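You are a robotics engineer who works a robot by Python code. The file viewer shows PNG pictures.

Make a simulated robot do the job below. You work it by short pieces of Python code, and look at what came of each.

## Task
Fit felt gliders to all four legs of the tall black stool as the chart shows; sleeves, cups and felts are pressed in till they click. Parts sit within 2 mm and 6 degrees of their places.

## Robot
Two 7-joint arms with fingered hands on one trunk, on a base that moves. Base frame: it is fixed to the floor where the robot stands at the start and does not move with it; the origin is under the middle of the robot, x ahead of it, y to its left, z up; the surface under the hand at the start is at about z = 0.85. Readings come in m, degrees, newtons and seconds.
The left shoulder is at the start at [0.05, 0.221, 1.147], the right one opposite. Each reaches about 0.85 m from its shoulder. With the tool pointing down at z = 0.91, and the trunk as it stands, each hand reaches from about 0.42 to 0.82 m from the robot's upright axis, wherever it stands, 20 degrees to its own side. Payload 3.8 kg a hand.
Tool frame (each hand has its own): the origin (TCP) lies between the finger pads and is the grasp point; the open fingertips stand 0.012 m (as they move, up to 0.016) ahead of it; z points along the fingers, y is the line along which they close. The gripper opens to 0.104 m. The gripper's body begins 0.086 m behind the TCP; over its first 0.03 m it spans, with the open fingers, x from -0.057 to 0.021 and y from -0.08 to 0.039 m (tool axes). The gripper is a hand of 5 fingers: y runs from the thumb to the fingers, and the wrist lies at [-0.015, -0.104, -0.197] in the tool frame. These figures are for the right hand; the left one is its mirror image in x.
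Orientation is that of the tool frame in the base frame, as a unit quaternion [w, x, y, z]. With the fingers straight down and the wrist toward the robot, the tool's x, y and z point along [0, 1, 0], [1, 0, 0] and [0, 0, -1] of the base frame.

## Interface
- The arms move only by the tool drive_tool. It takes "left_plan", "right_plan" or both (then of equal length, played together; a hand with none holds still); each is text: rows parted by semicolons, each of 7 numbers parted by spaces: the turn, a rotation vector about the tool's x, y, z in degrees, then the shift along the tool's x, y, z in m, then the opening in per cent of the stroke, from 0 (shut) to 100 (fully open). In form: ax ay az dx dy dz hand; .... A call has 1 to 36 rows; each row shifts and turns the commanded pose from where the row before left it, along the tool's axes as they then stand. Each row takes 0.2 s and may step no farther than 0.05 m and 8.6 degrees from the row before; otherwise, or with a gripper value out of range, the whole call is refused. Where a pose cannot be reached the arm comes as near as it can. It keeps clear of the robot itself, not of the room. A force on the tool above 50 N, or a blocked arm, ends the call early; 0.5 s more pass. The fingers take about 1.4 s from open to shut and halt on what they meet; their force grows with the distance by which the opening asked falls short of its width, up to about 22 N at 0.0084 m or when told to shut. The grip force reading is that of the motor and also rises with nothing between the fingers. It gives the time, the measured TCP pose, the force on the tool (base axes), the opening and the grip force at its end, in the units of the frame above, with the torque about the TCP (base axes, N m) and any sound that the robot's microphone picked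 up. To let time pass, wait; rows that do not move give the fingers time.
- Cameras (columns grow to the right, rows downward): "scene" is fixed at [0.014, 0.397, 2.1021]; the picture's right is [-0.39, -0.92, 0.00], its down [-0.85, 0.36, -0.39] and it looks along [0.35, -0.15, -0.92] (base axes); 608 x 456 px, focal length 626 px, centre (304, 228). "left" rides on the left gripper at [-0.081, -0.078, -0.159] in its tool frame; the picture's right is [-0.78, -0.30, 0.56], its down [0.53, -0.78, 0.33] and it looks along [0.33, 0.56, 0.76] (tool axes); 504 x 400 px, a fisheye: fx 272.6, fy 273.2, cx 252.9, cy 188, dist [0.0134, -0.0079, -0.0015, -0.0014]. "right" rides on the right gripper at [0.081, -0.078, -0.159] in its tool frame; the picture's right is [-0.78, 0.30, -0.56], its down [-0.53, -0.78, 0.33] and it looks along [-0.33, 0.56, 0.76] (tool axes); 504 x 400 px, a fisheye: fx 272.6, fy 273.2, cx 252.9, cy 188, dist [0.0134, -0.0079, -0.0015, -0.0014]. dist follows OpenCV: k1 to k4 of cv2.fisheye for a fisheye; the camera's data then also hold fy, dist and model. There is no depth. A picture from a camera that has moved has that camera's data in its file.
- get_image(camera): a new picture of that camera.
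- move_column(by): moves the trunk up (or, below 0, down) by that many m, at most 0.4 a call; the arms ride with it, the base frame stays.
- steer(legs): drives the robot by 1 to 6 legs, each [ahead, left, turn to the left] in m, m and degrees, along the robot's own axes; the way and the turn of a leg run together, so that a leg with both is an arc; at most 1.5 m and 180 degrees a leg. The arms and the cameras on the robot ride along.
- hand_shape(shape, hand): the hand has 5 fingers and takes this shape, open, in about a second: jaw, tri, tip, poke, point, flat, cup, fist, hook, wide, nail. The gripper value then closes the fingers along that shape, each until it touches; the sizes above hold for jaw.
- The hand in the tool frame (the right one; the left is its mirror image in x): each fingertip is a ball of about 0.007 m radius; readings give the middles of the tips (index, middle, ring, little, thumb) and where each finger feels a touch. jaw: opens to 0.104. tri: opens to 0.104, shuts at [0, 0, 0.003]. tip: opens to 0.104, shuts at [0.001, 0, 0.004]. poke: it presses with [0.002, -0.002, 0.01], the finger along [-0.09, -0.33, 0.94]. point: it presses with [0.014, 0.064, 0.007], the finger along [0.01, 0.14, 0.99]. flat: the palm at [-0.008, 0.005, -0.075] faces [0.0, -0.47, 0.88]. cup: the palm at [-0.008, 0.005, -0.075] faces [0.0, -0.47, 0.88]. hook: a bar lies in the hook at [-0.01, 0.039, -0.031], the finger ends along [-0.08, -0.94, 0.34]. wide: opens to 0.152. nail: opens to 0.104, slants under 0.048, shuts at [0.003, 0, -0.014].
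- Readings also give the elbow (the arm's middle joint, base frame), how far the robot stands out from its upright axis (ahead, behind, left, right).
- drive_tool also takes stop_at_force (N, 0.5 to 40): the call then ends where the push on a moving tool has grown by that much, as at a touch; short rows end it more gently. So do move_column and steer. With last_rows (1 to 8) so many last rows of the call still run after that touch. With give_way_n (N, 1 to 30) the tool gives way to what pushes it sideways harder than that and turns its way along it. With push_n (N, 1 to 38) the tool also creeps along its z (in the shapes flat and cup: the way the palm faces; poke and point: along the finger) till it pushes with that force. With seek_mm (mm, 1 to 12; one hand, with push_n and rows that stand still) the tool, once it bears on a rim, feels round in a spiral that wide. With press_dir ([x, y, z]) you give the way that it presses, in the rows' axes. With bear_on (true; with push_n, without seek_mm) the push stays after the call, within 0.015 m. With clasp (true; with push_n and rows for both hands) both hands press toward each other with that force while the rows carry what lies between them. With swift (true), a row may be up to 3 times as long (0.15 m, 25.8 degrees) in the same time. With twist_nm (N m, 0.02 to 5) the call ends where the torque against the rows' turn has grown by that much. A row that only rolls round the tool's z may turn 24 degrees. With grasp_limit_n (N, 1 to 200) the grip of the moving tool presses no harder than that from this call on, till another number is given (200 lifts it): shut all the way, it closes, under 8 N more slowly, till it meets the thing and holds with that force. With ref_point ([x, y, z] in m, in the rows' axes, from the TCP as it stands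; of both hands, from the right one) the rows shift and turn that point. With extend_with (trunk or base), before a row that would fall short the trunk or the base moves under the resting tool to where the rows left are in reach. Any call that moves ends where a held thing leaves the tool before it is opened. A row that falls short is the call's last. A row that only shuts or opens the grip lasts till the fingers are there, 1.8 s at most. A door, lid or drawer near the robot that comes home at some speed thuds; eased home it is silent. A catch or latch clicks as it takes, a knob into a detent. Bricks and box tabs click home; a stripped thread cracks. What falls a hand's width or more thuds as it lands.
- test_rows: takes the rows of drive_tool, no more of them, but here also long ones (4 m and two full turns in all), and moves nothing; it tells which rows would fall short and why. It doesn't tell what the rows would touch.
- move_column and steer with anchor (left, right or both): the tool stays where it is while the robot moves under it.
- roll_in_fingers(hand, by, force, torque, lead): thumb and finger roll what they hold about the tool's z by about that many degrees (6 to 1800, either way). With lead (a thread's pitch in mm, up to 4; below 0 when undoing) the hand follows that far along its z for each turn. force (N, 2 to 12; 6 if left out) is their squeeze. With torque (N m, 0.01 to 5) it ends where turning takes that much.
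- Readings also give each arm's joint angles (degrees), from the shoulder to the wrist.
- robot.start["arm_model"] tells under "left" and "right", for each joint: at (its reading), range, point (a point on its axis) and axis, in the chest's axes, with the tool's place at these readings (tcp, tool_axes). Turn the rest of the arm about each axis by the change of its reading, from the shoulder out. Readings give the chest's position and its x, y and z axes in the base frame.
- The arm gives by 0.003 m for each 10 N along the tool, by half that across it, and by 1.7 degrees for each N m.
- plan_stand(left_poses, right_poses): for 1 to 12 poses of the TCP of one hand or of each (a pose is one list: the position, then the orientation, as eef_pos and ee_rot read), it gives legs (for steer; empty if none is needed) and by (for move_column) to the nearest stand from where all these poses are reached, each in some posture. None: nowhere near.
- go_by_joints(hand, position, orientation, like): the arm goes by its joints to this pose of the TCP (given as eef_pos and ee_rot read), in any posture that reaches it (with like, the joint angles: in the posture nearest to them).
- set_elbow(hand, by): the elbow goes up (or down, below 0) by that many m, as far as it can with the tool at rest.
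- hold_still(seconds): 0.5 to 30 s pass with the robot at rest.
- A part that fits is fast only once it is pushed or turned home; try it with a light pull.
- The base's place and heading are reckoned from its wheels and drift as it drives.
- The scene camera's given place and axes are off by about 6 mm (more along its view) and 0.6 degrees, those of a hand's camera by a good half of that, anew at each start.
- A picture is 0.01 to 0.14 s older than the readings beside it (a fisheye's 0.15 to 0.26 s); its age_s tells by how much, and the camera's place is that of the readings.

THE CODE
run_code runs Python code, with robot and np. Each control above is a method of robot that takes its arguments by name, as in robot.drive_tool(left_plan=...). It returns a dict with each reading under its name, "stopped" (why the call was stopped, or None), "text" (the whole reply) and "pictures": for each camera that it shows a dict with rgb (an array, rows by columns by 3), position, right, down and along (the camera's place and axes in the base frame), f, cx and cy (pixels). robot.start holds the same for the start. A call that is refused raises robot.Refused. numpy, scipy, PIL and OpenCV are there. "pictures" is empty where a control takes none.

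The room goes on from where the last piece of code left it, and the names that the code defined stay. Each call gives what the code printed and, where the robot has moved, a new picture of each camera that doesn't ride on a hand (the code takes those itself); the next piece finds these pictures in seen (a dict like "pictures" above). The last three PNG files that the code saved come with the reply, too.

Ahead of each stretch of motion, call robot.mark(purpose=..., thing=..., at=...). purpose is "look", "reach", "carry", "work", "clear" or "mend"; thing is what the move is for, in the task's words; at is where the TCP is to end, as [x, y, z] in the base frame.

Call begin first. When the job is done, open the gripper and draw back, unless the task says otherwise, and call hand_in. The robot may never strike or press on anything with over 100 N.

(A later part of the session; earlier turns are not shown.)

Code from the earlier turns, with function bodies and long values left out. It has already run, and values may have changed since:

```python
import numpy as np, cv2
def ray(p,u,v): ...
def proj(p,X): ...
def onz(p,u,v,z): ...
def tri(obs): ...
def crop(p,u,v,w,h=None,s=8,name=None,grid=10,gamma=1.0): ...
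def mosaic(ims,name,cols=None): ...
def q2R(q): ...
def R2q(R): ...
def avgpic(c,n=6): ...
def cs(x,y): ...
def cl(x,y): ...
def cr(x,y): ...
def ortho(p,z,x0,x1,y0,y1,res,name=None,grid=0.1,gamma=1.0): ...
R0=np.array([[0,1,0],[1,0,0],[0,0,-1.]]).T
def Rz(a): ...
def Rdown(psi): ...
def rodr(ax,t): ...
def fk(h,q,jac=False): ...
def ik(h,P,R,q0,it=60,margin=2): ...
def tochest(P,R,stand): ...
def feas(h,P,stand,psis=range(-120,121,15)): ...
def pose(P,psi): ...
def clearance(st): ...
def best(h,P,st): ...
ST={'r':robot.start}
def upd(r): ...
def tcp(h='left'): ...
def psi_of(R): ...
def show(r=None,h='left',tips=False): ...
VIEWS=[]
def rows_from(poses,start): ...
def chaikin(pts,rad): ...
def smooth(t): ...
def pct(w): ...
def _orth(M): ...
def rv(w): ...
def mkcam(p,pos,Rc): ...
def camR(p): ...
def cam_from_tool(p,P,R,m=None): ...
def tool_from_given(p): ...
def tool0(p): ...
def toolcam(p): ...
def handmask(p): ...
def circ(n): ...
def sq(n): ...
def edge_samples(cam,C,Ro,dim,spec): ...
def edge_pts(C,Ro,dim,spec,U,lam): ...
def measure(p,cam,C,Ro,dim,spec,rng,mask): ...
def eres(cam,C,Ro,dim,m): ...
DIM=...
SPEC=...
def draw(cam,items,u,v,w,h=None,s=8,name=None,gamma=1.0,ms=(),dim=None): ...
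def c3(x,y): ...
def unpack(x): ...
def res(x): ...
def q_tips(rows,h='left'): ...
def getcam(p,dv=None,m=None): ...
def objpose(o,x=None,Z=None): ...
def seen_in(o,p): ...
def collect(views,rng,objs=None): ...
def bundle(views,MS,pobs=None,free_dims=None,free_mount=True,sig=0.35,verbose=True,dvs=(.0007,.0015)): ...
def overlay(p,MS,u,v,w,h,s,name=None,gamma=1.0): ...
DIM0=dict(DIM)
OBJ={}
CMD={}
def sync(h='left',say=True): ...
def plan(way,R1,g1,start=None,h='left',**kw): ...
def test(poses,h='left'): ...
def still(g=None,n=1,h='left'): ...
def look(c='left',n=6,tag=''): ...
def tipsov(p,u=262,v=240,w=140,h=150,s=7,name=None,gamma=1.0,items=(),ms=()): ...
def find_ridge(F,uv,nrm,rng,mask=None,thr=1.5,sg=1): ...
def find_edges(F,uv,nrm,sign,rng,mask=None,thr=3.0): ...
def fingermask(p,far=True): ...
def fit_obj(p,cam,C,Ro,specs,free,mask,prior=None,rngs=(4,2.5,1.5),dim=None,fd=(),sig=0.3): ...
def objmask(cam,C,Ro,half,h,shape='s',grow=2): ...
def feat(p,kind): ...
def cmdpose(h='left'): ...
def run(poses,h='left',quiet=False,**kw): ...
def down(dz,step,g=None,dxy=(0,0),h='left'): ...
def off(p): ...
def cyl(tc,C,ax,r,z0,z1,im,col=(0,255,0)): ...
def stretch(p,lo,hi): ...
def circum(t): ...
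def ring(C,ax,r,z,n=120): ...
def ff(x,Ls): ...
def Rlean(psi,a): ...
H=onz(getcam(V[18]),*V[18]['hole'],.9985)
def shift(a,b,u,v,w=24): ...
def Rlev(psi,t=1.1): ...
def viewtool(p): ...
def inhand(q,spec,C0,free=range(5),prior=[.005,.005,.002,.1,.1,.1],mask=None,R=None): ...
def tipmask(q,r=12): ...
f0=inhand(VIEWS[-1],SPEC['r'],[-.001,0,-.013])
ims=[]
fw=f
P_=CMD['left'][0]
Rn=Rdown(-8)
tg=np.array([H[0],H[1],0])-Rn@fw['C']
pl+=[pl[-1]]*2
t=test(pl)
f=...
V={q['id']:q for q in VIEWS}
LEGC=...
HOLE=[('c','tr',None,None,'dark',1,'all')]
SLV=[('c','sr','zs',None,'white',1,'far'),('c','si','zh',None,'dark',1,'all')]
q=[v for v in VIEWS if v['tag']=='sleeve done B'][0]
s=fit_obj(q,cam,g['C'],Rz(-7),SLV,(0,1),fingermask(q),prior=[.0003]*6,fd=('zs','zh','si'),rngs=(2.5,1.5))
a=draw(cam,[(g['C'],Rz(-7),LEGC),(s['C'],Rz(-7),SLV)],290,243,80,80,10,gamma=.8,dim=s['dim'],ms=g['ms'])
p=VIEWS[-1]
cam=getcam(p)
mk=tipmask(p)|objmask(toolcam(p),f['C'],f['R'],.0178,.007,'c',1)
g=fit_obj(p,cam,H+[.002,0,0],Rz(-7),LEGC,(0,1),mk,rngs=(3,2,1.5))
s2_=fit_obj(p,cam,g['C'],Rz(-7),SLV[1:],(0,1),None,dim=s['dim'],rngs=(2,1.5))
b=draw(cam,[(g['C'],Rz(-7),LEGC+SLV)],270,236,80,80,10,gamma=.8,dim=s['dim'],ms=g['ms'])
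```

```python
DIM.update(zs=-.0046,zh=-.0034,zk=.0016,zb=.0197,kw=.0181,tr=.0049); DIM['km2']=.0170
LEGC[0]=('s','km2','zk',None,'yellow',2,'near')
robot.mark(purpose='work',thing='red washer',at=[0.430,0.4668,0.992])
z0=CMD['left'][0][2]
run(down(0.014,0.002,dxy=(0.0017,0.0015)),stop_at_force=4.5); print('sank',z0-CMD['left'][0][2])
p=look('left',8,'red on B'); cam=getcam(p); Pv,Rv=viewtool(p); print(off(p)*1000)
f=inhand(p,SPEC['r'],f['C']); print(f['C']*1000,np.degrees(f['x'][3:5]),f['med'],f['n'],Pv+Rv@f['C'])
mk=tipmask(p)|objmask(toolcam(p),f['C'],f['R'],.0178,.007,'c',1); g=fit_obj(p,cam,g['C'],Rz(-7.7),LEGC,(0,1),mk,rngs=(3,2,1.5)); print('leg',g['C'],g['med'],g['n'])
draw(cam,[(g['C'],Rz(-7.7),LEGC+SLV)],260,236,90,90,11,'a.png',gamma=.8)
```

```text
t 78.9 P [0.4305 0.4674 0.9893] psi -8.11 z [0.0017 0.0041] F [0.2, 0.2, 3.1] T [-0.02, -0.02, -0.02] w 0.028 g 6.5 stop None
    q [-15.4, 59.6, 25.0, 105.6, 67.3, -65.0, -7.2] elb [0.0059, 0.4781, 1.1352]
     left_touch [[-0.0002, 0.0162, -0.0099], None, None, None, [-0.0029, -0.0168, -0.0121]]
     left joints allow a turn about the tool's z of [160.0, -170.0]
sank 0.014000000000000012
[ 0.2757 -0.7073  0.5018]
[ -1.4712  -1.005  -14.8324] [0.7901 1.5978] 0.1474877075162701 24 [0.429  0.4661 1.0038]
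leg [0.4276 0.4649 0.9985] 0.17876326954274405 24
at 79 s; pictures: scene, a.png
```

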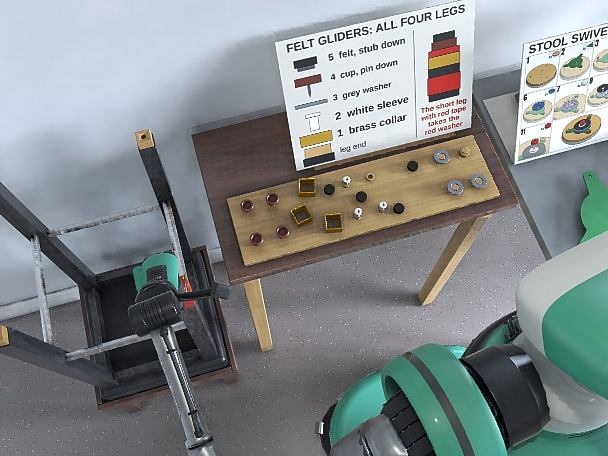

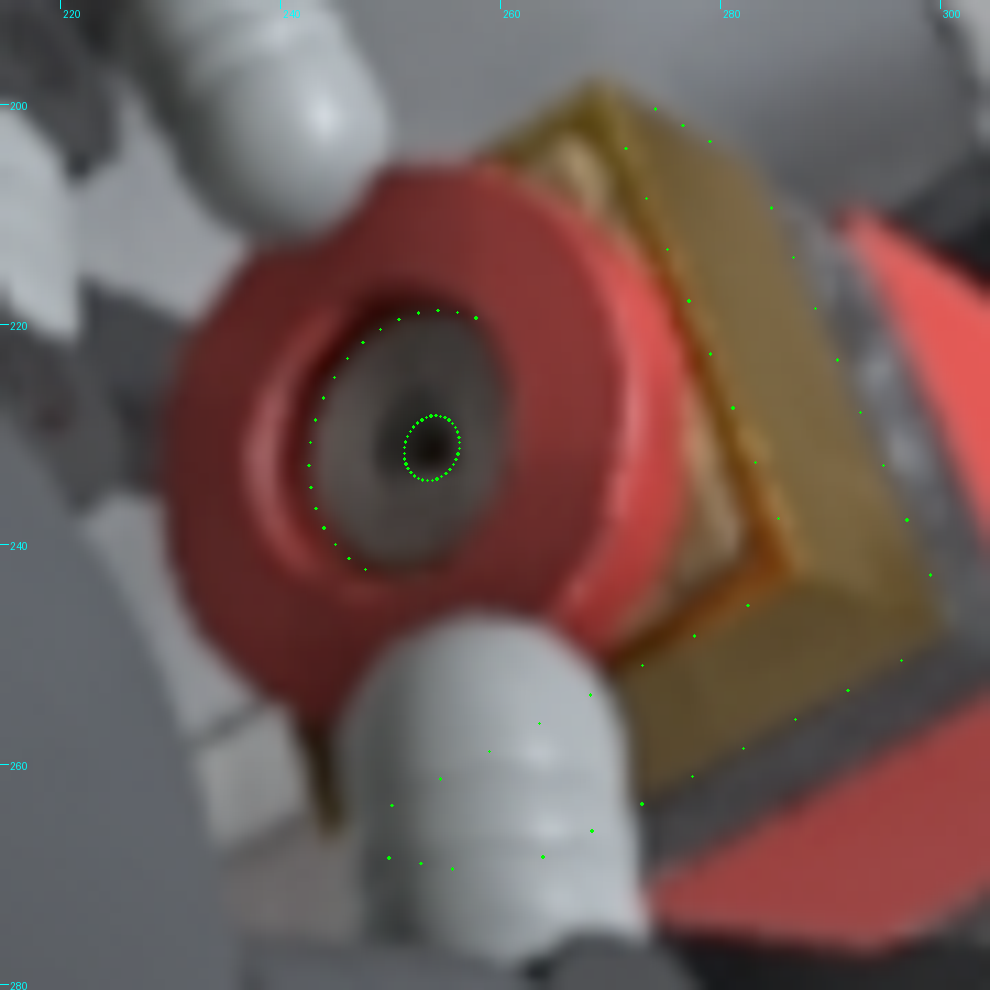

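```python
robot.mark(purpose='clear',thing='red washer',at=[0.435,0.455,1.05])
P_,R_=CMD['left']; go=pct(0.044)
pl=[(P_+[0,0,.001],R_,go)]*2; pl+=plan([P_+[0,0,.05]],R_,go,start=pl[-1][:2],g0=go,v=0.02); pl+=[pl[-1]]
run(pl,grasp_limit_n=200)
r=upd(robot.hand_shape(shape='tri',hand='left')); ST['g_left']=100
p=look('left',10,'red done B'); cam=getcam(p); print(off(p)*1000)
g=fit_obj(p,cam,H,Rz(-7.7),LEGC,(0,1),fingermask(p),rngs=(3,2,1.5)); print('leg',g['C'],g['med'],g['n'])
w=fit_obj(p,cam,g['C']+[0,0,.0065],np.eye(3),SPEC['r'],(0,1),fingermask(p)); print('washer',w['C'],w['med'])
draw(cam,[(g['C'],Rz(-7.7),LEGC+SLV),(w['C'],w['R'],SPEC['r'])],290,243,80,80,12,'a.png',gamma=.8)
print({k:o['x'][:2] for k,o in OBJ.items()})
```

```text
t 81.4 P [0.4305 0.4685 1.0398] psi -8.11 z [0.0002 0.0028] F [-0.2, 0.4, -0.3] T [0.0, 0.01, 0.01] w 0.0443 g 0.1 stop None
    q [-14.3, 63.0, 29.2, 107.2, 70.6, -70.3, -5.1] elb [0.0142, 0.4876, 1.1497]
     left joints allow a turn about the tool's z of [160.0, -100.0]
[-0.5903  0.2315  0.1667]
leg [0.4278 0.4657 0.9985] 0.24471282226595462 34
washer [0.4287 0.4668 1.005 ] 0.2849158745788472
{'sl1': array([0.5527, 0.0543]), 'sl2': array([ 0.5456, -0.0013]), 'sl3': array([0.473 , 0.0643]), 'sl4': array([0.4659, 0.0087]), 'red': array([ 0.5236, -0.0511]), 'f1': array([0.5522, 0.0959]), 'f2': array([0.5082, 0.039 ]), 'f3': array([ 0.4507, -0.0231]), 'f4': array([ 0.5313, -0.0986]), 'w1': array([ 0.5249, -0.1681]), 'w2': array([ 0.4454, -0.1582]), 'w3': array([ 0.4383, -0.214 ]), 'c1': array([0.5807, 0.277 ]), 'c2': array([0.5737, 0.2215]), 'c3': array([0.5012, 0.287 ]), 'c4': array([0.4944, 0.2313]), 'k1': array([0.5748, 0.1395]), 'k2': array([0.5182, 0.1774]), 'k3': array([0.4746, 0.122 ]), 'k4': array([ 0.466 , -0.0829]), 'A': array([0.7554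, 0.425 ]), 'B': array([0.4268, 0.4657]), 'Bk': array([0.4287, 0.465 ])}
at 82 s; pictures: scene, a.png
```

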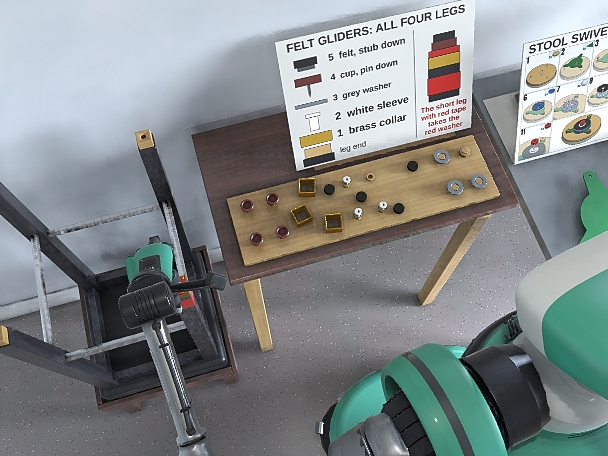

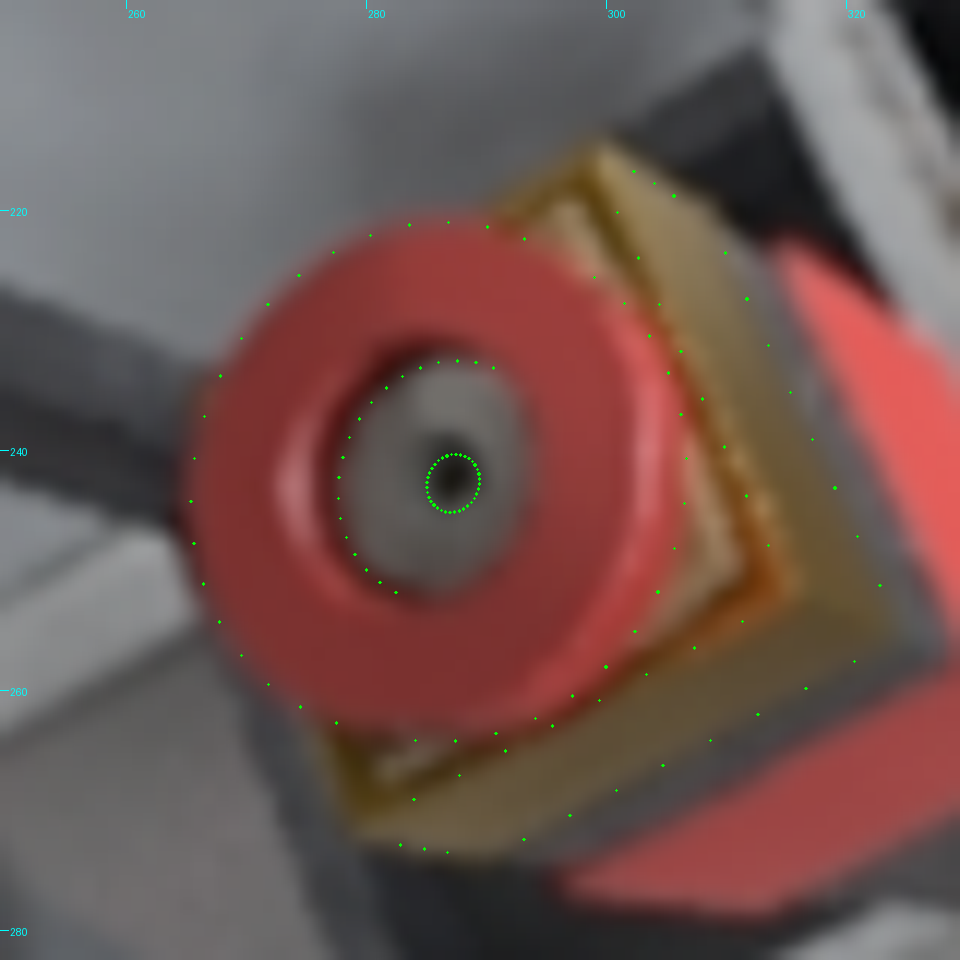

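```python
C=objpose(OBJ['c3'])[0]
robot.mark(purpose='reach',thing='cup',at=[C[0],C[1],0.888])
P_=CMD['left'][0]; tg=np.array([C[0],C[1],0.8885])
pl=plan([[0.475,0.34,1.05],[C[0],C[1],0.99],tg],Rdown(-8),pct(0.040),rad=[0.05,0.05],grip=(0.0,0.55),v=0.035); pl+=[pl[-1]]
t=test(pl); print(len(pl),t)
if t.startswith('every'):
    run(pl); print(ST['r']['left_fingertips'])
    p=look('left',8,'at c3'); cam=getcam(p); Pv,Rv=viewtool(p); print(off(p)*1000)
    g=fit_obj(p,cam,C,np.eye(3),SPEC['c'],(0,1),fingermask(p),rngs=(4,2,1.5)); print(g['C'],g['med'],g['n'],'in tool',Rv.T@(g['C']-Pv)*1000)
    im=tipsov(p,262,238,90,100,10,items=[(Rv.T@(g['C']-Pv),Rv.T,SPEC['c'])],gamma=.8); cyl(cam,g['C'],[0,0,-1],.0142,.008,.008,im,(0,255,255)); im.save('a.png')
```

```text
12 every row is in reach
t 85.0 P [0.5016 0.2866 0.8873] psi -8.19 z [-0.0013  0.0015] F [-0.4, 1.3, -0.1] T [0.03, -0.01, -0.01] w 0.0402 g 0.2 stop None
    q [16.7, 50.9, -26.2, 102.5, 39.0, -56.9, 21.5] elb [0.0934, 0.438, 1.0923]
     left joints allow a turn about the tool's z of [170.0, -190.0]
[[-0.0086, 0.0268, 0.0039], [0.0096, 0.0266, 0.0034], [0.0249, -0.0076, -0.0553], [0.037, -0.0082, -0.0622], [0.0, -0.0284, 0.0035]]
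[ 0.0627 -0.7167 -2.0005]
[0.5013 0.2859 0.8886] 0.4368577981056029 54 in tool [-0.3932  0.0852 -2.0535]
at 85 s; pictures: scene, a.png
```

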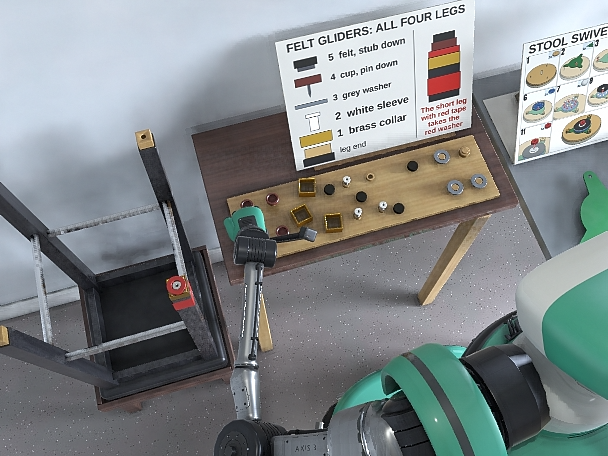

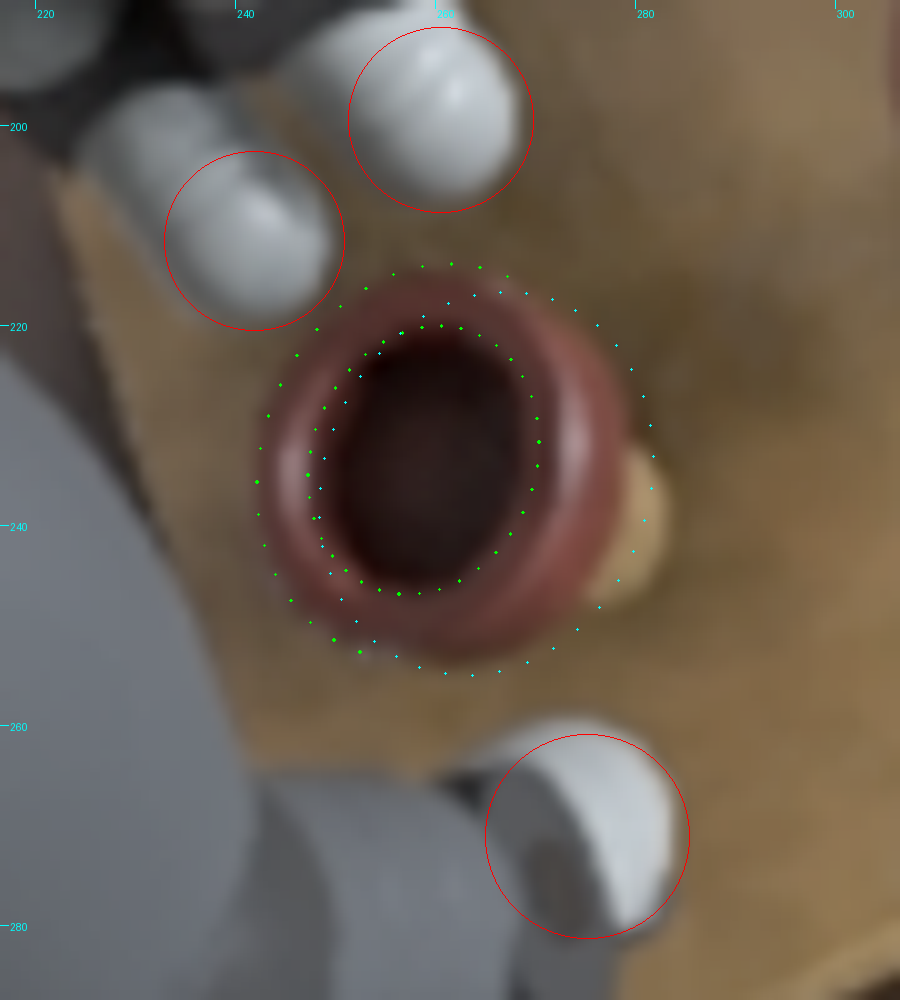

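```python
SPEC['c']=[('c','cr',None,'ch','red',1,'sil'),('c','ci',None,None,'dark',1,'all')]
DIM.update(cr=.013,ch=.007,ci=.009)
g=fit_obj(p,cam,C,np.eye(3),SPEC['c'],(0,1),fingermask(p),rngs=(3,2,1.5),fd=('cr','ch','ci')); print(g['C'],g['med'],g['n'],{k:round(g['dim'][k]*1000,2) for k in ('cr','ch','ci')},'in tool',Rv.T@(g['C']-Pv)*1000)
for k in ('cr','ch','ci'): DIM[k]=DIM0[k]=g['dim'][k]
pl=down(-0.0012,0.002); pl+=[(pl[0][0],pl[0][1],0)]
run(pl,grasp_limit_n=10); print(ST['r']['left_fingertips'])
OBJ['c3']['to']=p['id']
p=look('left',8,'grip c3'); f=inhand(p,SPEC['c'],[0,0,-.0005]); print(f['C']*1000,np.degrees(f['x'][3:5]),f['med'],f['n'])
tipsov(p,262,238,80,80,11,'a.png',items=[(f['C'],f['R'],SPEC['c'])],gamma=.8)
```

```text
[0.5016 0.2862 0.8886] 0.1882282889982007 71 {'cr': np.float64(13.64), 'ch': np.float64(6.55), 'ci': np.float64(9.19)} in tool [-0.0108  0.3316 -2.0529]
t 86.5 P [0.5013 0.2868 0.8878] psi -8.11 z [0.0002 0.0028] F [-0.3, -0.3, -0.3] T [-0.03, 0.01, 0.03] w 0.0237 g 6.9 stop None
    q [16.9, 51.0, -26.1, 102.6, 39.2, -57.1, 21.5] elb [0.0958, 0.4394, 1.0901]
     left_touch [[-0.0058, 0.0143, 0.0043], [0.0055, 0.0132, 0.0029], None, None, [-0.0013, -0.0129, 0.0025]]
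     left joints allow a turn about the tool's z of [170.0, -190.0]
[[-0.0097, 0.0183, 0.0045], [0.0093, 0.0173, 0.003], [0.0249, -0.0067, -0.057], [0.0365, -0.008, -0.0629], [0.0001, -0.019, 0.0023]]
[-0.1553 -0.3469 -1.7133] [ 0.2527 -1.0942] 0.2537030997286016 44
at 86 s; pictures: scene, a.png
```

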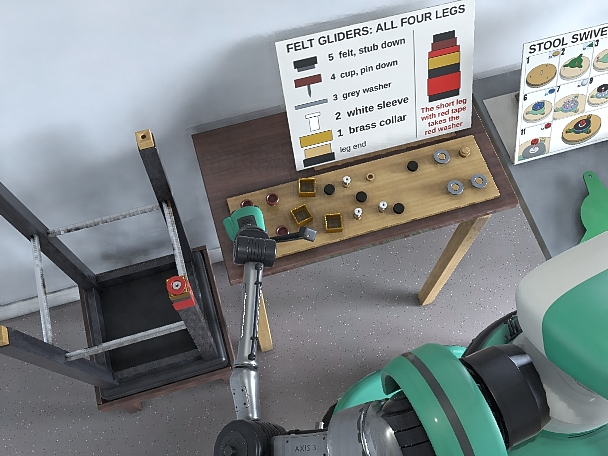

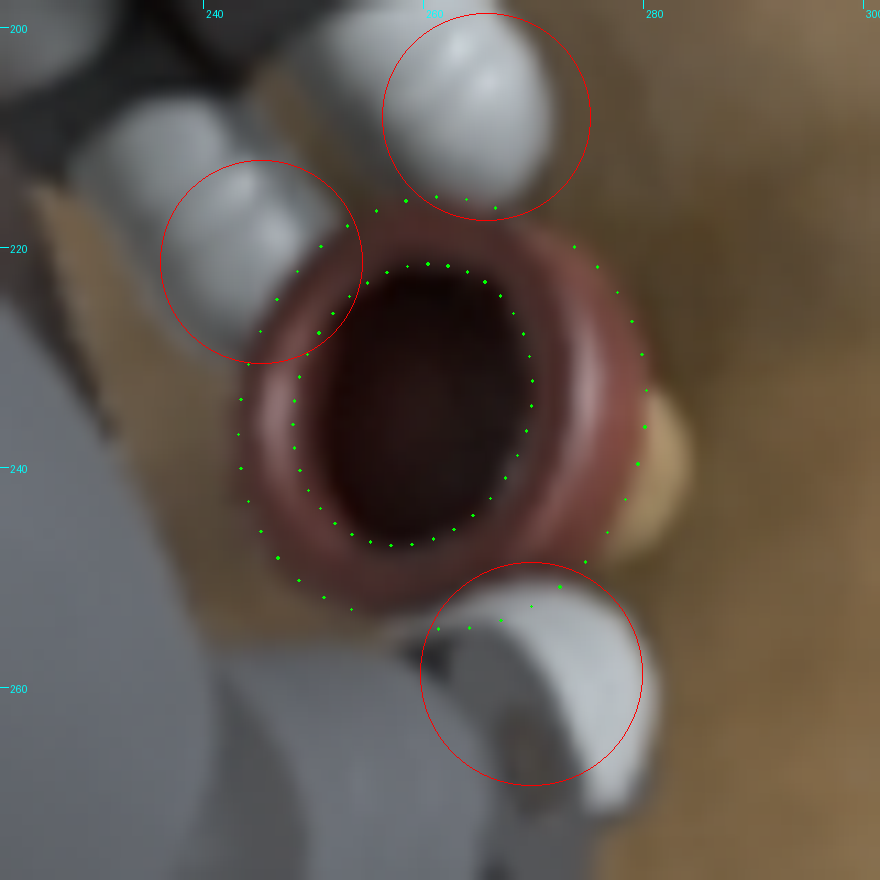

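```python
robot.mark(purpose='carry',thing='cup',at=[0.4277,0.466,1.016])
P_,R_=CMD['left']
pl=plan([P_+[0,0,.045]],R_,0,v=0.014)
run(pl); print(ST['r']['left_fingertips'])
p=look('left',12,'lift c3'); f=inhand(p,SPEC['c'],f['C']); print(f['C']*1000,np.degrees(f['x'][3:5]),f['med'],f['n'])
im=tipsov(p,266,238,80,80,12,items=[(f['C'],f['R'],SPEC['c'])],gamma=.8); cyl(toolcam(p),f['C'],-f['R'][:,2],.0018,.018,.024,im,(0,255,255)); im.save('a.png')
```

```text
t 88.2 P [0.5007 0.2875 0.9337] psi -8.11 z [0.0002 0.0028] F [0.5, 0.0, 0.8] T [-0.03, 0.02, -0.01] w 0.0221 g 7.3 stop None
    q [19.1, 53.5, -23.7, 107.2, 42.6, -62.8, 22.3] elb [0.0972, 0.4489, 1.1068]
     left_touch [[-0.006, 0.0142, 0.0043], [0.006, 0.013, 0.0036], None, None, [-0.0013, -0.0129, 0.0032]]
     left joints allow a turn about the tool's z of [180.0, -200.0]
[[-0.0097, 0.0183, 0.0045], [0.0087, 0.0177, 0.0039], [0.0251, -0.0041, -0.0658], [0.0377, -0.0064, -0.0703], [-0.0001, -0.018, 0.0029]]
[-0.9747  0.5844 -2.7442] [-0.2393  1.9358] 0.23567770374895308 41
at 88 s; pictures: scene, a.png
```

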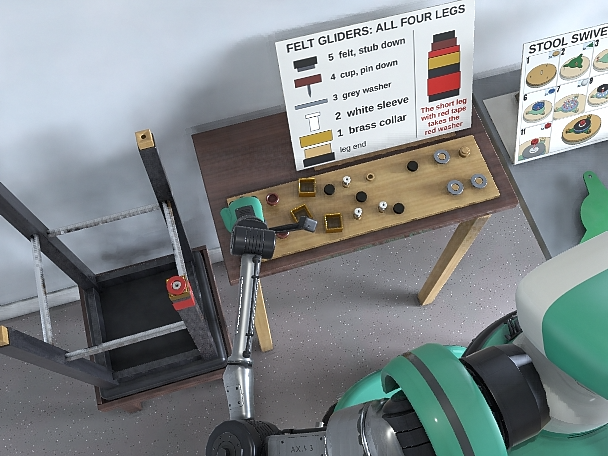

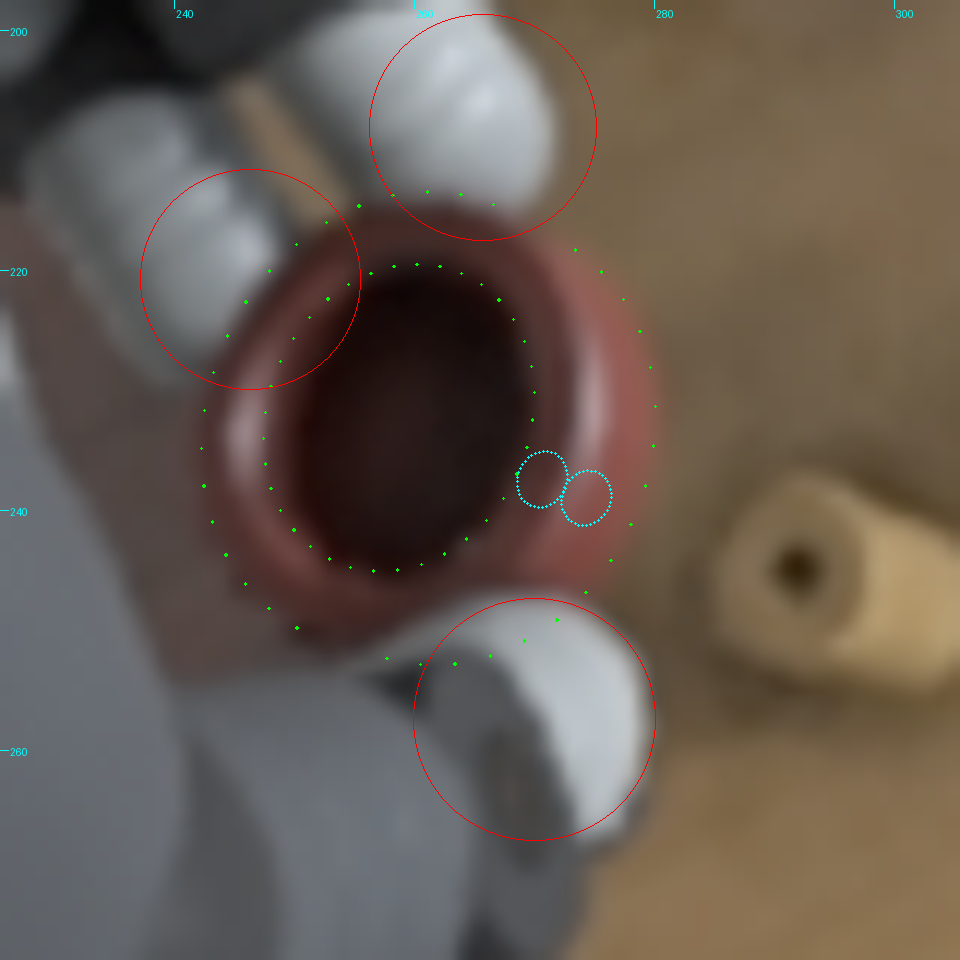

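```python
fc=f; P_,Rn=CMD['left']; H=np.array([.4279,.4661,.9985])
tg=H-Rn@[-.001,.001,0]; tg[2]=1.044
pl=plan([[P_[0]-.005,P_[1]+.02,1.075],[tg[0],tg[1],1.075],tg],Rn,0,rad=[0.07,0.03],v=0.035); pl+=[pl[-1]]*2
t=test(pl); print(len(pl),t)
if t.startswith('every'):
    run(pl); print(ST['r']['left_fingertips'])
    p=look('left',10,'cup over B'); cam=getcam(p); Pv,Rv=viewtool(p); print(off(p)*1000); G,_=circum(p['tips'][[0,1,4]]); print('G',G*1000)
    f=inhand(p,SPEC['c'],fc['C']); print(f['C']*1000,np.degrees(f['x'][3:5]),f['med'],f['n'],Pv+Rv@f['C'])
    mk=tipmask(p)|objmask(toolcam(p),f['C'],f['R'],.0137,.007,'c',1)
    g=fit_obj(p,cam,H,Rz(-7.7),LEGC,(0,1),mk,rngs=(3,2,1.5)); print('leg',g['C'],g['med'],g['n'])
    h=fit_obj(p,cam,g['C'],Rz(-7.7),SLV[1:],(0,1),None,rngs=(2,1.5)); print('hole',h['C'],h['med'],h['n'])
    draw(cam,[(Pv+Rv@f['C'],Rv@f['R'],SPEC['c']),(g['C'],Rz(-7.7),LEGC),(h['C'],np.eye(3),SLV[1:])],280,240,100,90,11,'a.png',gamma=.8)
```

```text
14 every row is in reach
t 91.1 P [0.4273 0.467  1.0427] psi -8.11 z [0.0002 0.0028] F [0.2, 0.2, -0.1] T [0.0, 0.0, 0.01] w 0.0226 g 10.1 stop None
    q [-13.6, 61.8, 30.1, 108.1, 70.0, -72.1, -5.3] elb [0.0118, 0.4862, 1.1454]
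     left_mean force [0.33, 0.08, -0.15]
     left_touch [[-0.0061, 0.0124, 0.0046], [0.0064, 0.0122, 0.003], None, None, [0.0002, -0.0135, 0.0029]]
     right_mean force [0.0, 0.5, 0.06]
     left joints allow a turn about the tool's z of [160.0, -100.0]
[[-0.0097, 0.0183, 0.0045], [0.0088, 0.0168, 0.0036], [0.0251, -0.0041, -0.0658], [0.0364, -0.0056, -0.0709], [-0.0001, -0.018, 0.0029]]
[-0.9693  0.1171 -1.8572]
G [-1.7942  0.9714  3.6667]
[-1.252  -0.2339 -3.3923] [0.1656 2.4751] 0.2766970734386697 35 [0.4257 0.4661 1.0455]
leg [0.4272 0.4656 0.9985] 0.30878777472426827 30
hole [0.4283 0.4652 0.9985] 0.4143595844225273 36
at 91 s; pictures: scene, a.png
```

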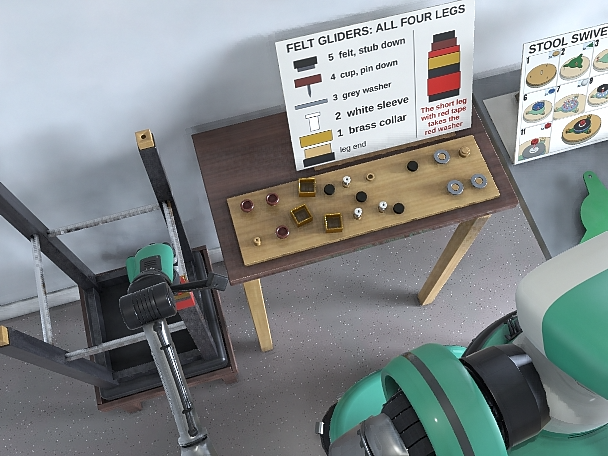

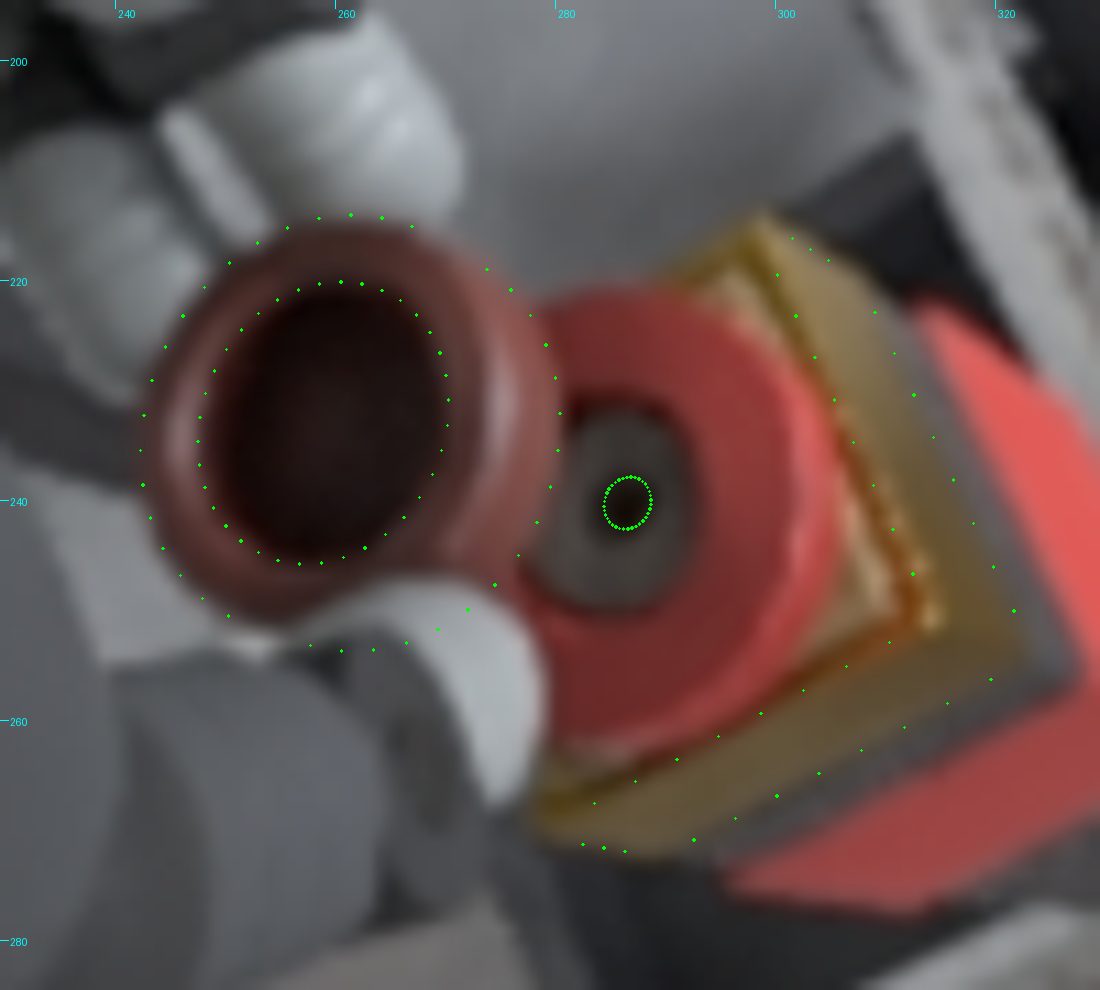

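```python
robot.mark(purpose='work',thing='cup',at=[0.4284,0.4661,1.012])
run(down(0.036,0.005,dxy=(0.0012,-0.0010)),stop_at_force=4.5); print(ST['r']['left_fingertips'])
p=look('left',10,'cup in B'); cam=getcam(p); Pv,Rv=viewtool(p); print(off(p)*1000)
f=inhand(p,SPEC['c'],f['C']); print(f['C']*1000,np.degrees(f['x'][3:5]),f['med'],f['n'],Pv+Rv@f['C'])
mk=tipmask(p)|objmask(toolcam(p),f['C'],f['R'],.0137,.007,'c',1)
g=fit_obj(p,cam,H,Rz(-7.7),LEGC,(0,1),mk,rngs=(3,2,1.5)); print('leg',g['C'],g['med'],g['n'])
draw(cam,[(Pv+Rv@f['C'],Rv@f['R'],SPEC['c']),(g['C'],Rz(-7.7),LEGC)],270,240,100,90,11,'a.png',gamma=.8)
```

```text
t 93.3 P [0.4279 0.4655 1.0146] psi -8.11 z [0.0002 0.0028] F [0.1, 1.7, 1.6] T [0.04, -0.02, 0.02] w 0.0218 g 9.9 stop stopped in row 8 (left hand): the force on the tool changed by as much as was asked; the commanded pose now lies on the row's line, as far along as the tool got
    q [-14.2, 59.9, 27.3, 107.1, 67.9, -68.8, -6.3] elb [0.0035, 0.4806, 1.1362]
     left_touch [[-0.007, 0.0139, 0.0036], [0.0054, 0.0128, 0.006], None, None, [-0.001, -0.0129, 0.003]]
     left joints allow a turn about the tool's z of [160.0, -100.0]
     stopped in row 8 (left hand) the force on the tool changed by as much as was asked; the commanded pose now lies on the row's line, as far along as the tool got
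   sync d [ 0.53 -0.05  6.87] [0. 0. 0.]
   cmd [0.4288 0.4662 1.0149]
[[-0.0096, 0.017, 0.0039], [0.0082, 0.0165, 0.0026], [0.0251, -0.0041, -0.0658], [0.0364, -0.0056, -0.0709], [-0.0001, -0.018, 0.0029]]
[-0.7362 -0.1455 -0.8477]
[-2.089  -0.7818 -3.4812] [-0.6458  2.3996] 0.12873205550074837 27 [0.427  0.4641 1.0175]
leg [0.4272 0.4651 0.9985] 0.2635189718462008 28
at 93 s; pictures: scene, a.png
```

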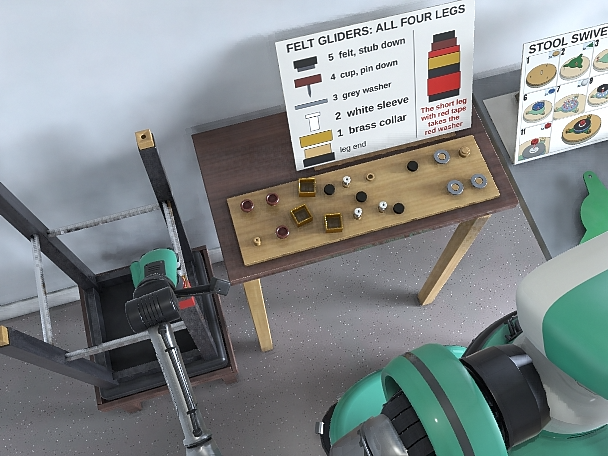

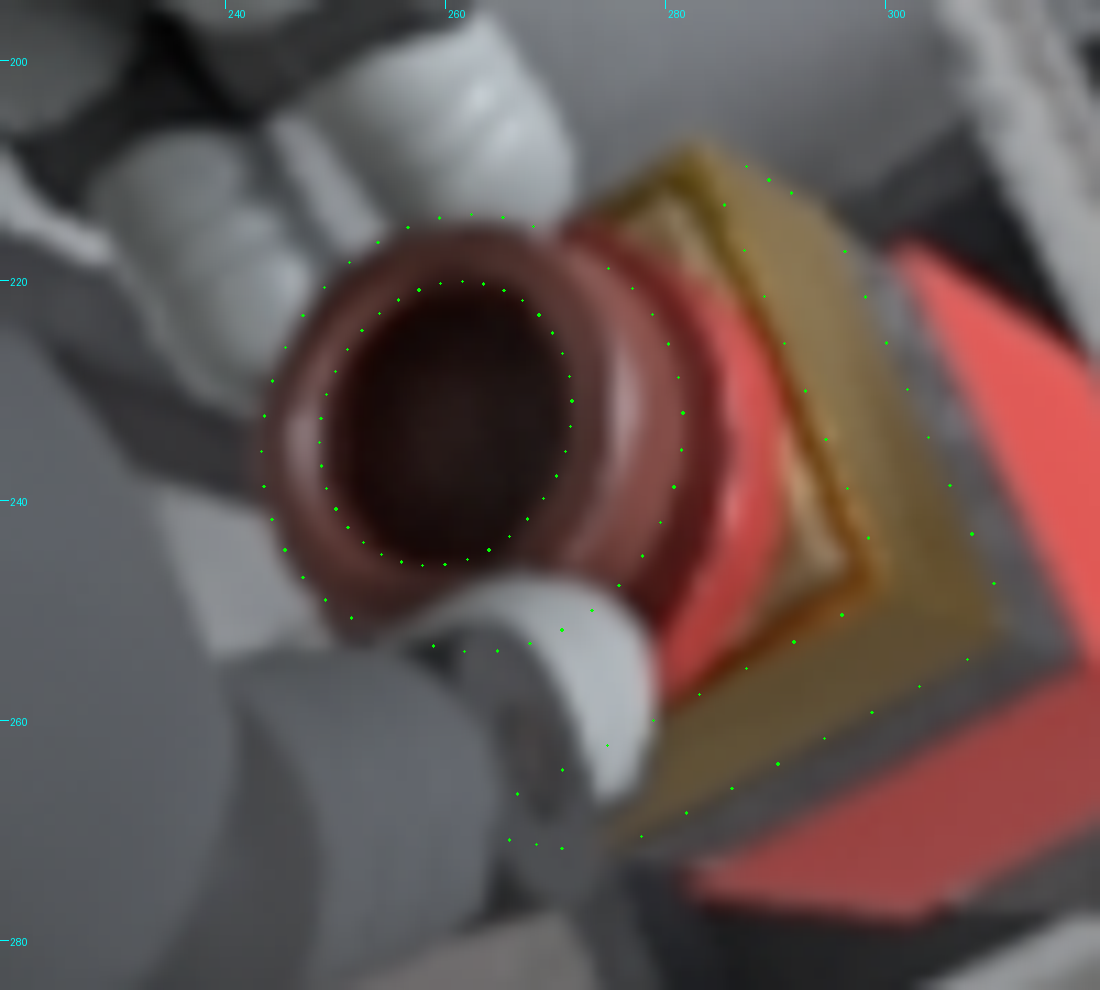

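```python
P_,R_=CMD['left']; go=pct(0.034); Pp=P_+[-.0005,0,.0175]
pl=[(P_+[0,0,.001],R_,go),(P_+[0,0,.004],R_,go),(P_+[0,0,.012],R_,go),(Pp,R_,go),(Pp,R_,0)]
run(pl,grasp_limit_n=200); print(ST['r']['left_fingertips'])
p=look('left',8,'press hover cup B'); cam=getcam(p); Pv,Rv=viewtool(p); print(off(p)*1000)
g=fit_obj(p,cam,H,Rz(-7.7),LEGC,(0,1),tipmask(p),rngs=(3,2,1.5)); print('leg',g['C'],g['med'],g['n'],'in tool',Rv.T@(g['C']-Pv)*1000)
im=tipsov(p,272,240,90,90,11,gamma=.8); cyl(cam,g['C'],[0,0,1],.0137,.008,.016,im,(0,255,255)); im.save('a.png')
```

```text
t 98.3 P [0.4283 0.4672 1.0323] psi -8.11 z [0.0002 0.0028] F [0.7, 0.5, -0.2] T [-0.03, 0.0, 0.04] w 0.0 g 21.7 stop None
    q [-13.5, 61.0, 28.7, 107.8, 69.0, -71.0, -5.5] elb [0.0091, 0.482, 1.1415]
     left joints allow a turn about the tool's z of [160.0, -100.0]
[[-0.0087, 0.0041, 0.0042], [0.0087, 0.0023, 0.0039], [0.0252, -0.0073, -0.0555], [0.0363, -0.0079, -0.0615], [-0.0005, -0.0049, 0.0033]]
[ 0.1851  0.7057 -0.4071]
leg [0.4282 0.4663 0.9985] 0.31065946683586076 31 in tool [-0.7607 -0.2139 33.466 ]
at 98 s; pictures: scene, a.png
```

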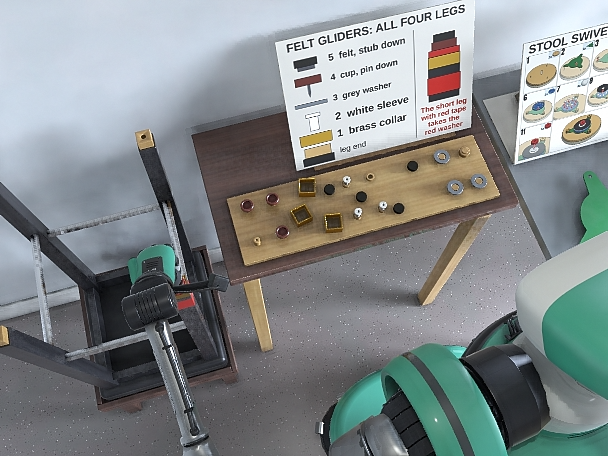

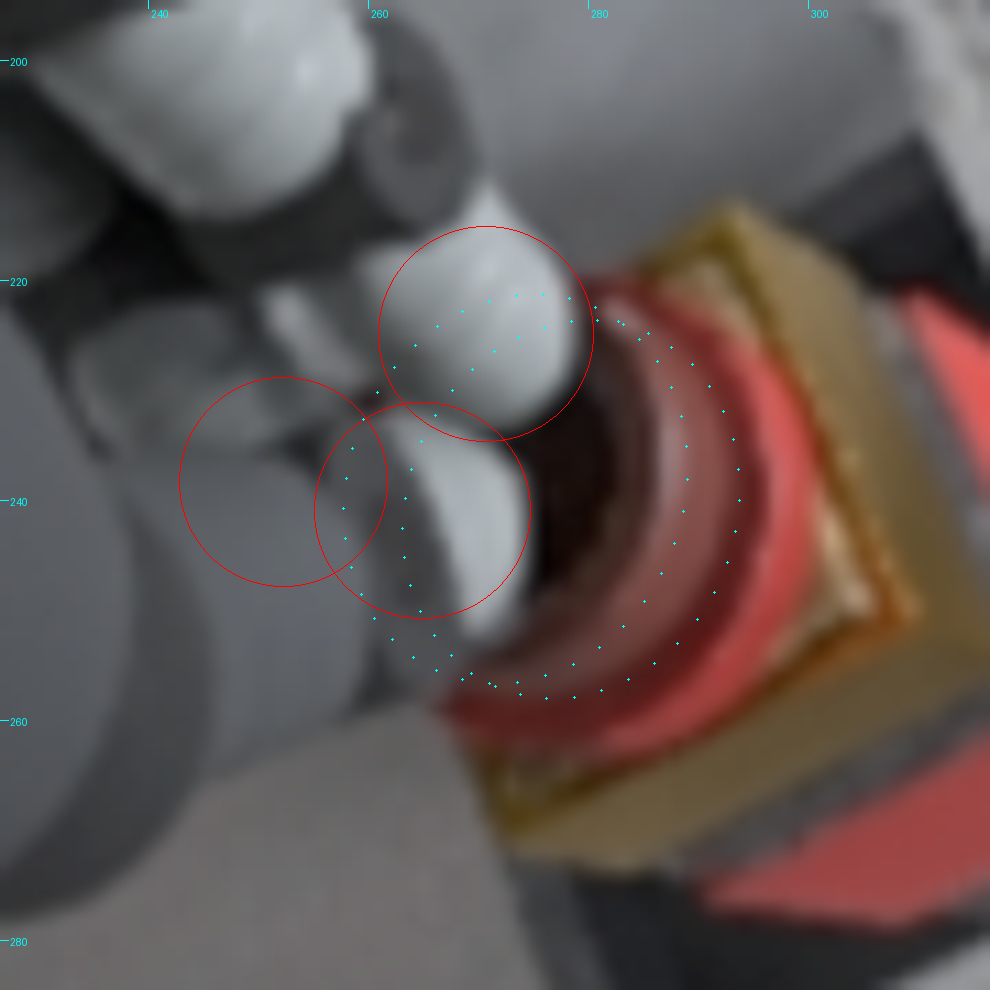

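```python
P_,R_=CMD['left']; d=R_@[-.0004,-.001,0]
pl=[(P_+d+[0,0,-.003],R_,0)]+[(P_+d+[0,0,-.005],R_,0)]*4
r=run(pl,push_n=20); print(ST['r']['left_fingertips'])
p=look('left',8,'pressed cup B'); print(off(p)*1000)
tipsov(p,268,240,90,90,11,'a.png',gamma=.8)
```

```text
t 99.8 P [0.4295 0.4647 1.022 ] psi -8.03 z [ 0.0126 -0.0023] F [2.0, -0.9, 19.6] T [-0.17, 0.08, 0.03] w 0.0 g 21.5 stop None
    q [-13.9, 59.7, 27.8, 107.4, 68.1, -69.0, -6.2] elb [0.0088, 0.4798, 1.1353]
     left_mean force [0.86, -2.1, 17.13]
     left_touch [[-0.0073, 0.0001, 0.0008], None, None, None, None]
     right_mean force [-0.01, 0.13, -0.05]
     left joints allow a turn about the tool's z of [160.0, -170.0]
     heard snap
   sync d [  0.1   -0.19 -17.25] [0.   0.   0.01]
   cmd [0.4273 0.4657 1.0101]
[[-0.0065, -0.0033, 0.0022], [0.0098, -0.0086, -0.0021], [0.0254, -0.0039, -0.0663], [0.0371, -0.0053, -0.071], [0.0013, 0.0075, -0.003]]
[ 2.4904 -1.6241 10.8706]
at 100 s; pictures: scene, a.png
```

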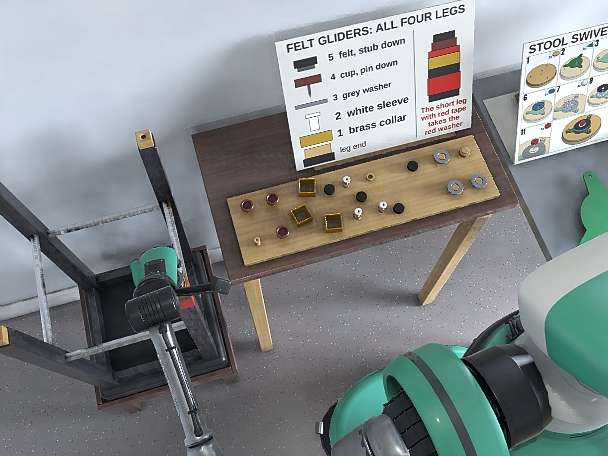

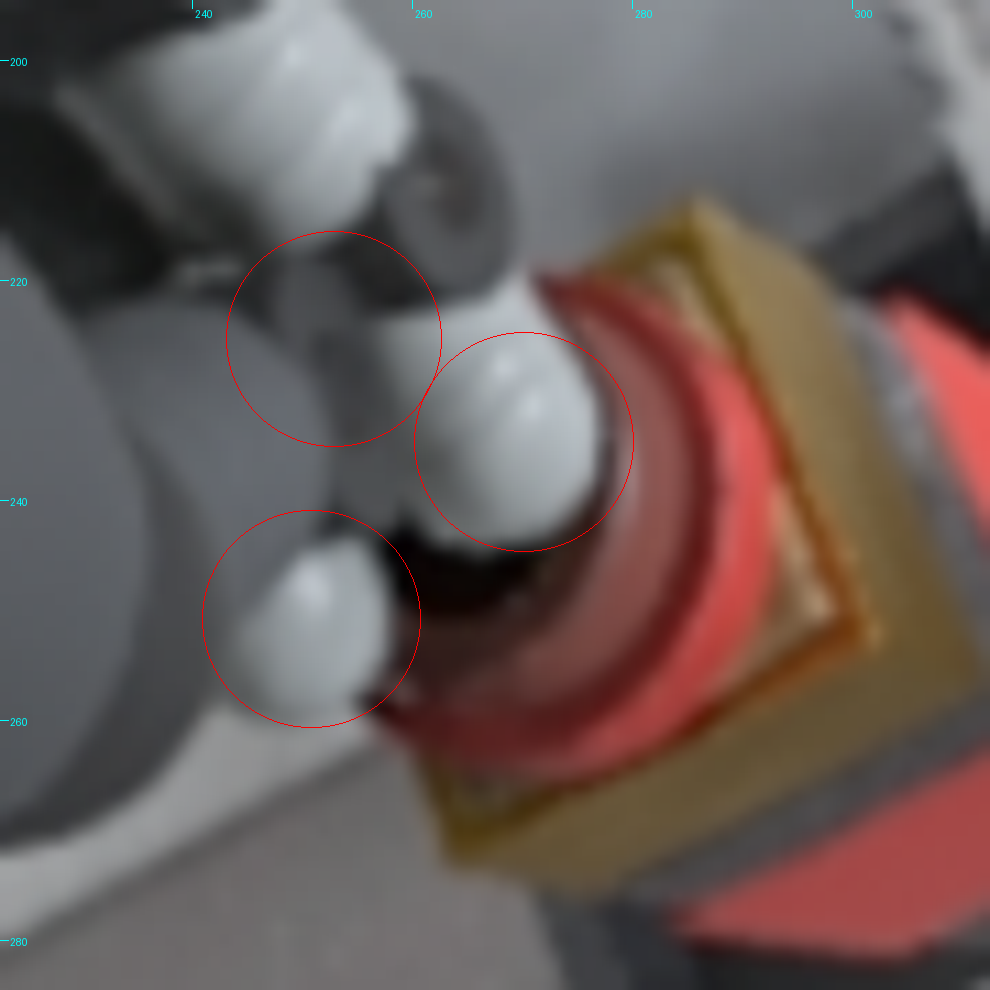

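```python
robot.mark(purpose='clear',thing='cup',at=[0.428,0.466,1.05])
P_,R_=CMD['left']; go=pct(0.036)
pl=[(P_+[0,0,.008],R_,0),(P_+[0,0,.02],R_,0),(P_+[0,0,.032],R_,12),(P_+[0,0,.040],R_,go),(P_+[0,0,.043],R_,go),(P_+[0,0,.043],R_,go)]
run(pl); print(ST['r']['left_fingertips'])
p=look('left',10,'cup done B'); cam=getcam(p); Pv,Rv=viewtool(p); print(off(p)*1000)
g=fit_obj(p,cam,H,Rz(-7.7),LEGC,(0,1),tipmask(p),rngs=(3,2,1.5)); print('leg',g['C'],g['med'],g['n'])
c=fit_obj(p,cam,g['C']+[0,0,.015],np.eye(3),SPEC['c'][1:],(2,),tipmask(p)); print('cup top',c['C'],c['med'])
draw(cam,[(g['C'],Rz(-7.7),LEGC),(c['C'],c['R'],SPEC['c'])],290,243,80,80,12,'a.png',gamma=.8)
```

```text
t 101.5 P [0.4275 0.4653 1.0518] psi -8.19 z [0. 0.] F [0.3, 0.8, -0.4] T [0.0, 0.01, 0.02] w 0.0344 g 0.0 stop None
    q [-12.5, 61.9, 30.3, 108.5, 70.1, -73.5, -4.6] elb [0.0149, 0.4861, 1.1461]
     left joints allow a turn about the tool's z of [160.0, -90.0]
[[-0.0094, 0.0255, 0.0037], [0.009, 0.0244, 0.0042], [0.0242, -0.0069, -0.0559], [0.0359, -0.0081, -0.0625], [0.0, -0.0248, 0.0043]]
[-0.6964 -0.3483 -1.6544]
leg [0.4273 0.4653 0.9985] 0.2763189038472402 30
cup top [0.4273 0.4653 1.0137] 0.3175877855447517
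at 101 s; pictures: scene, a.png
```

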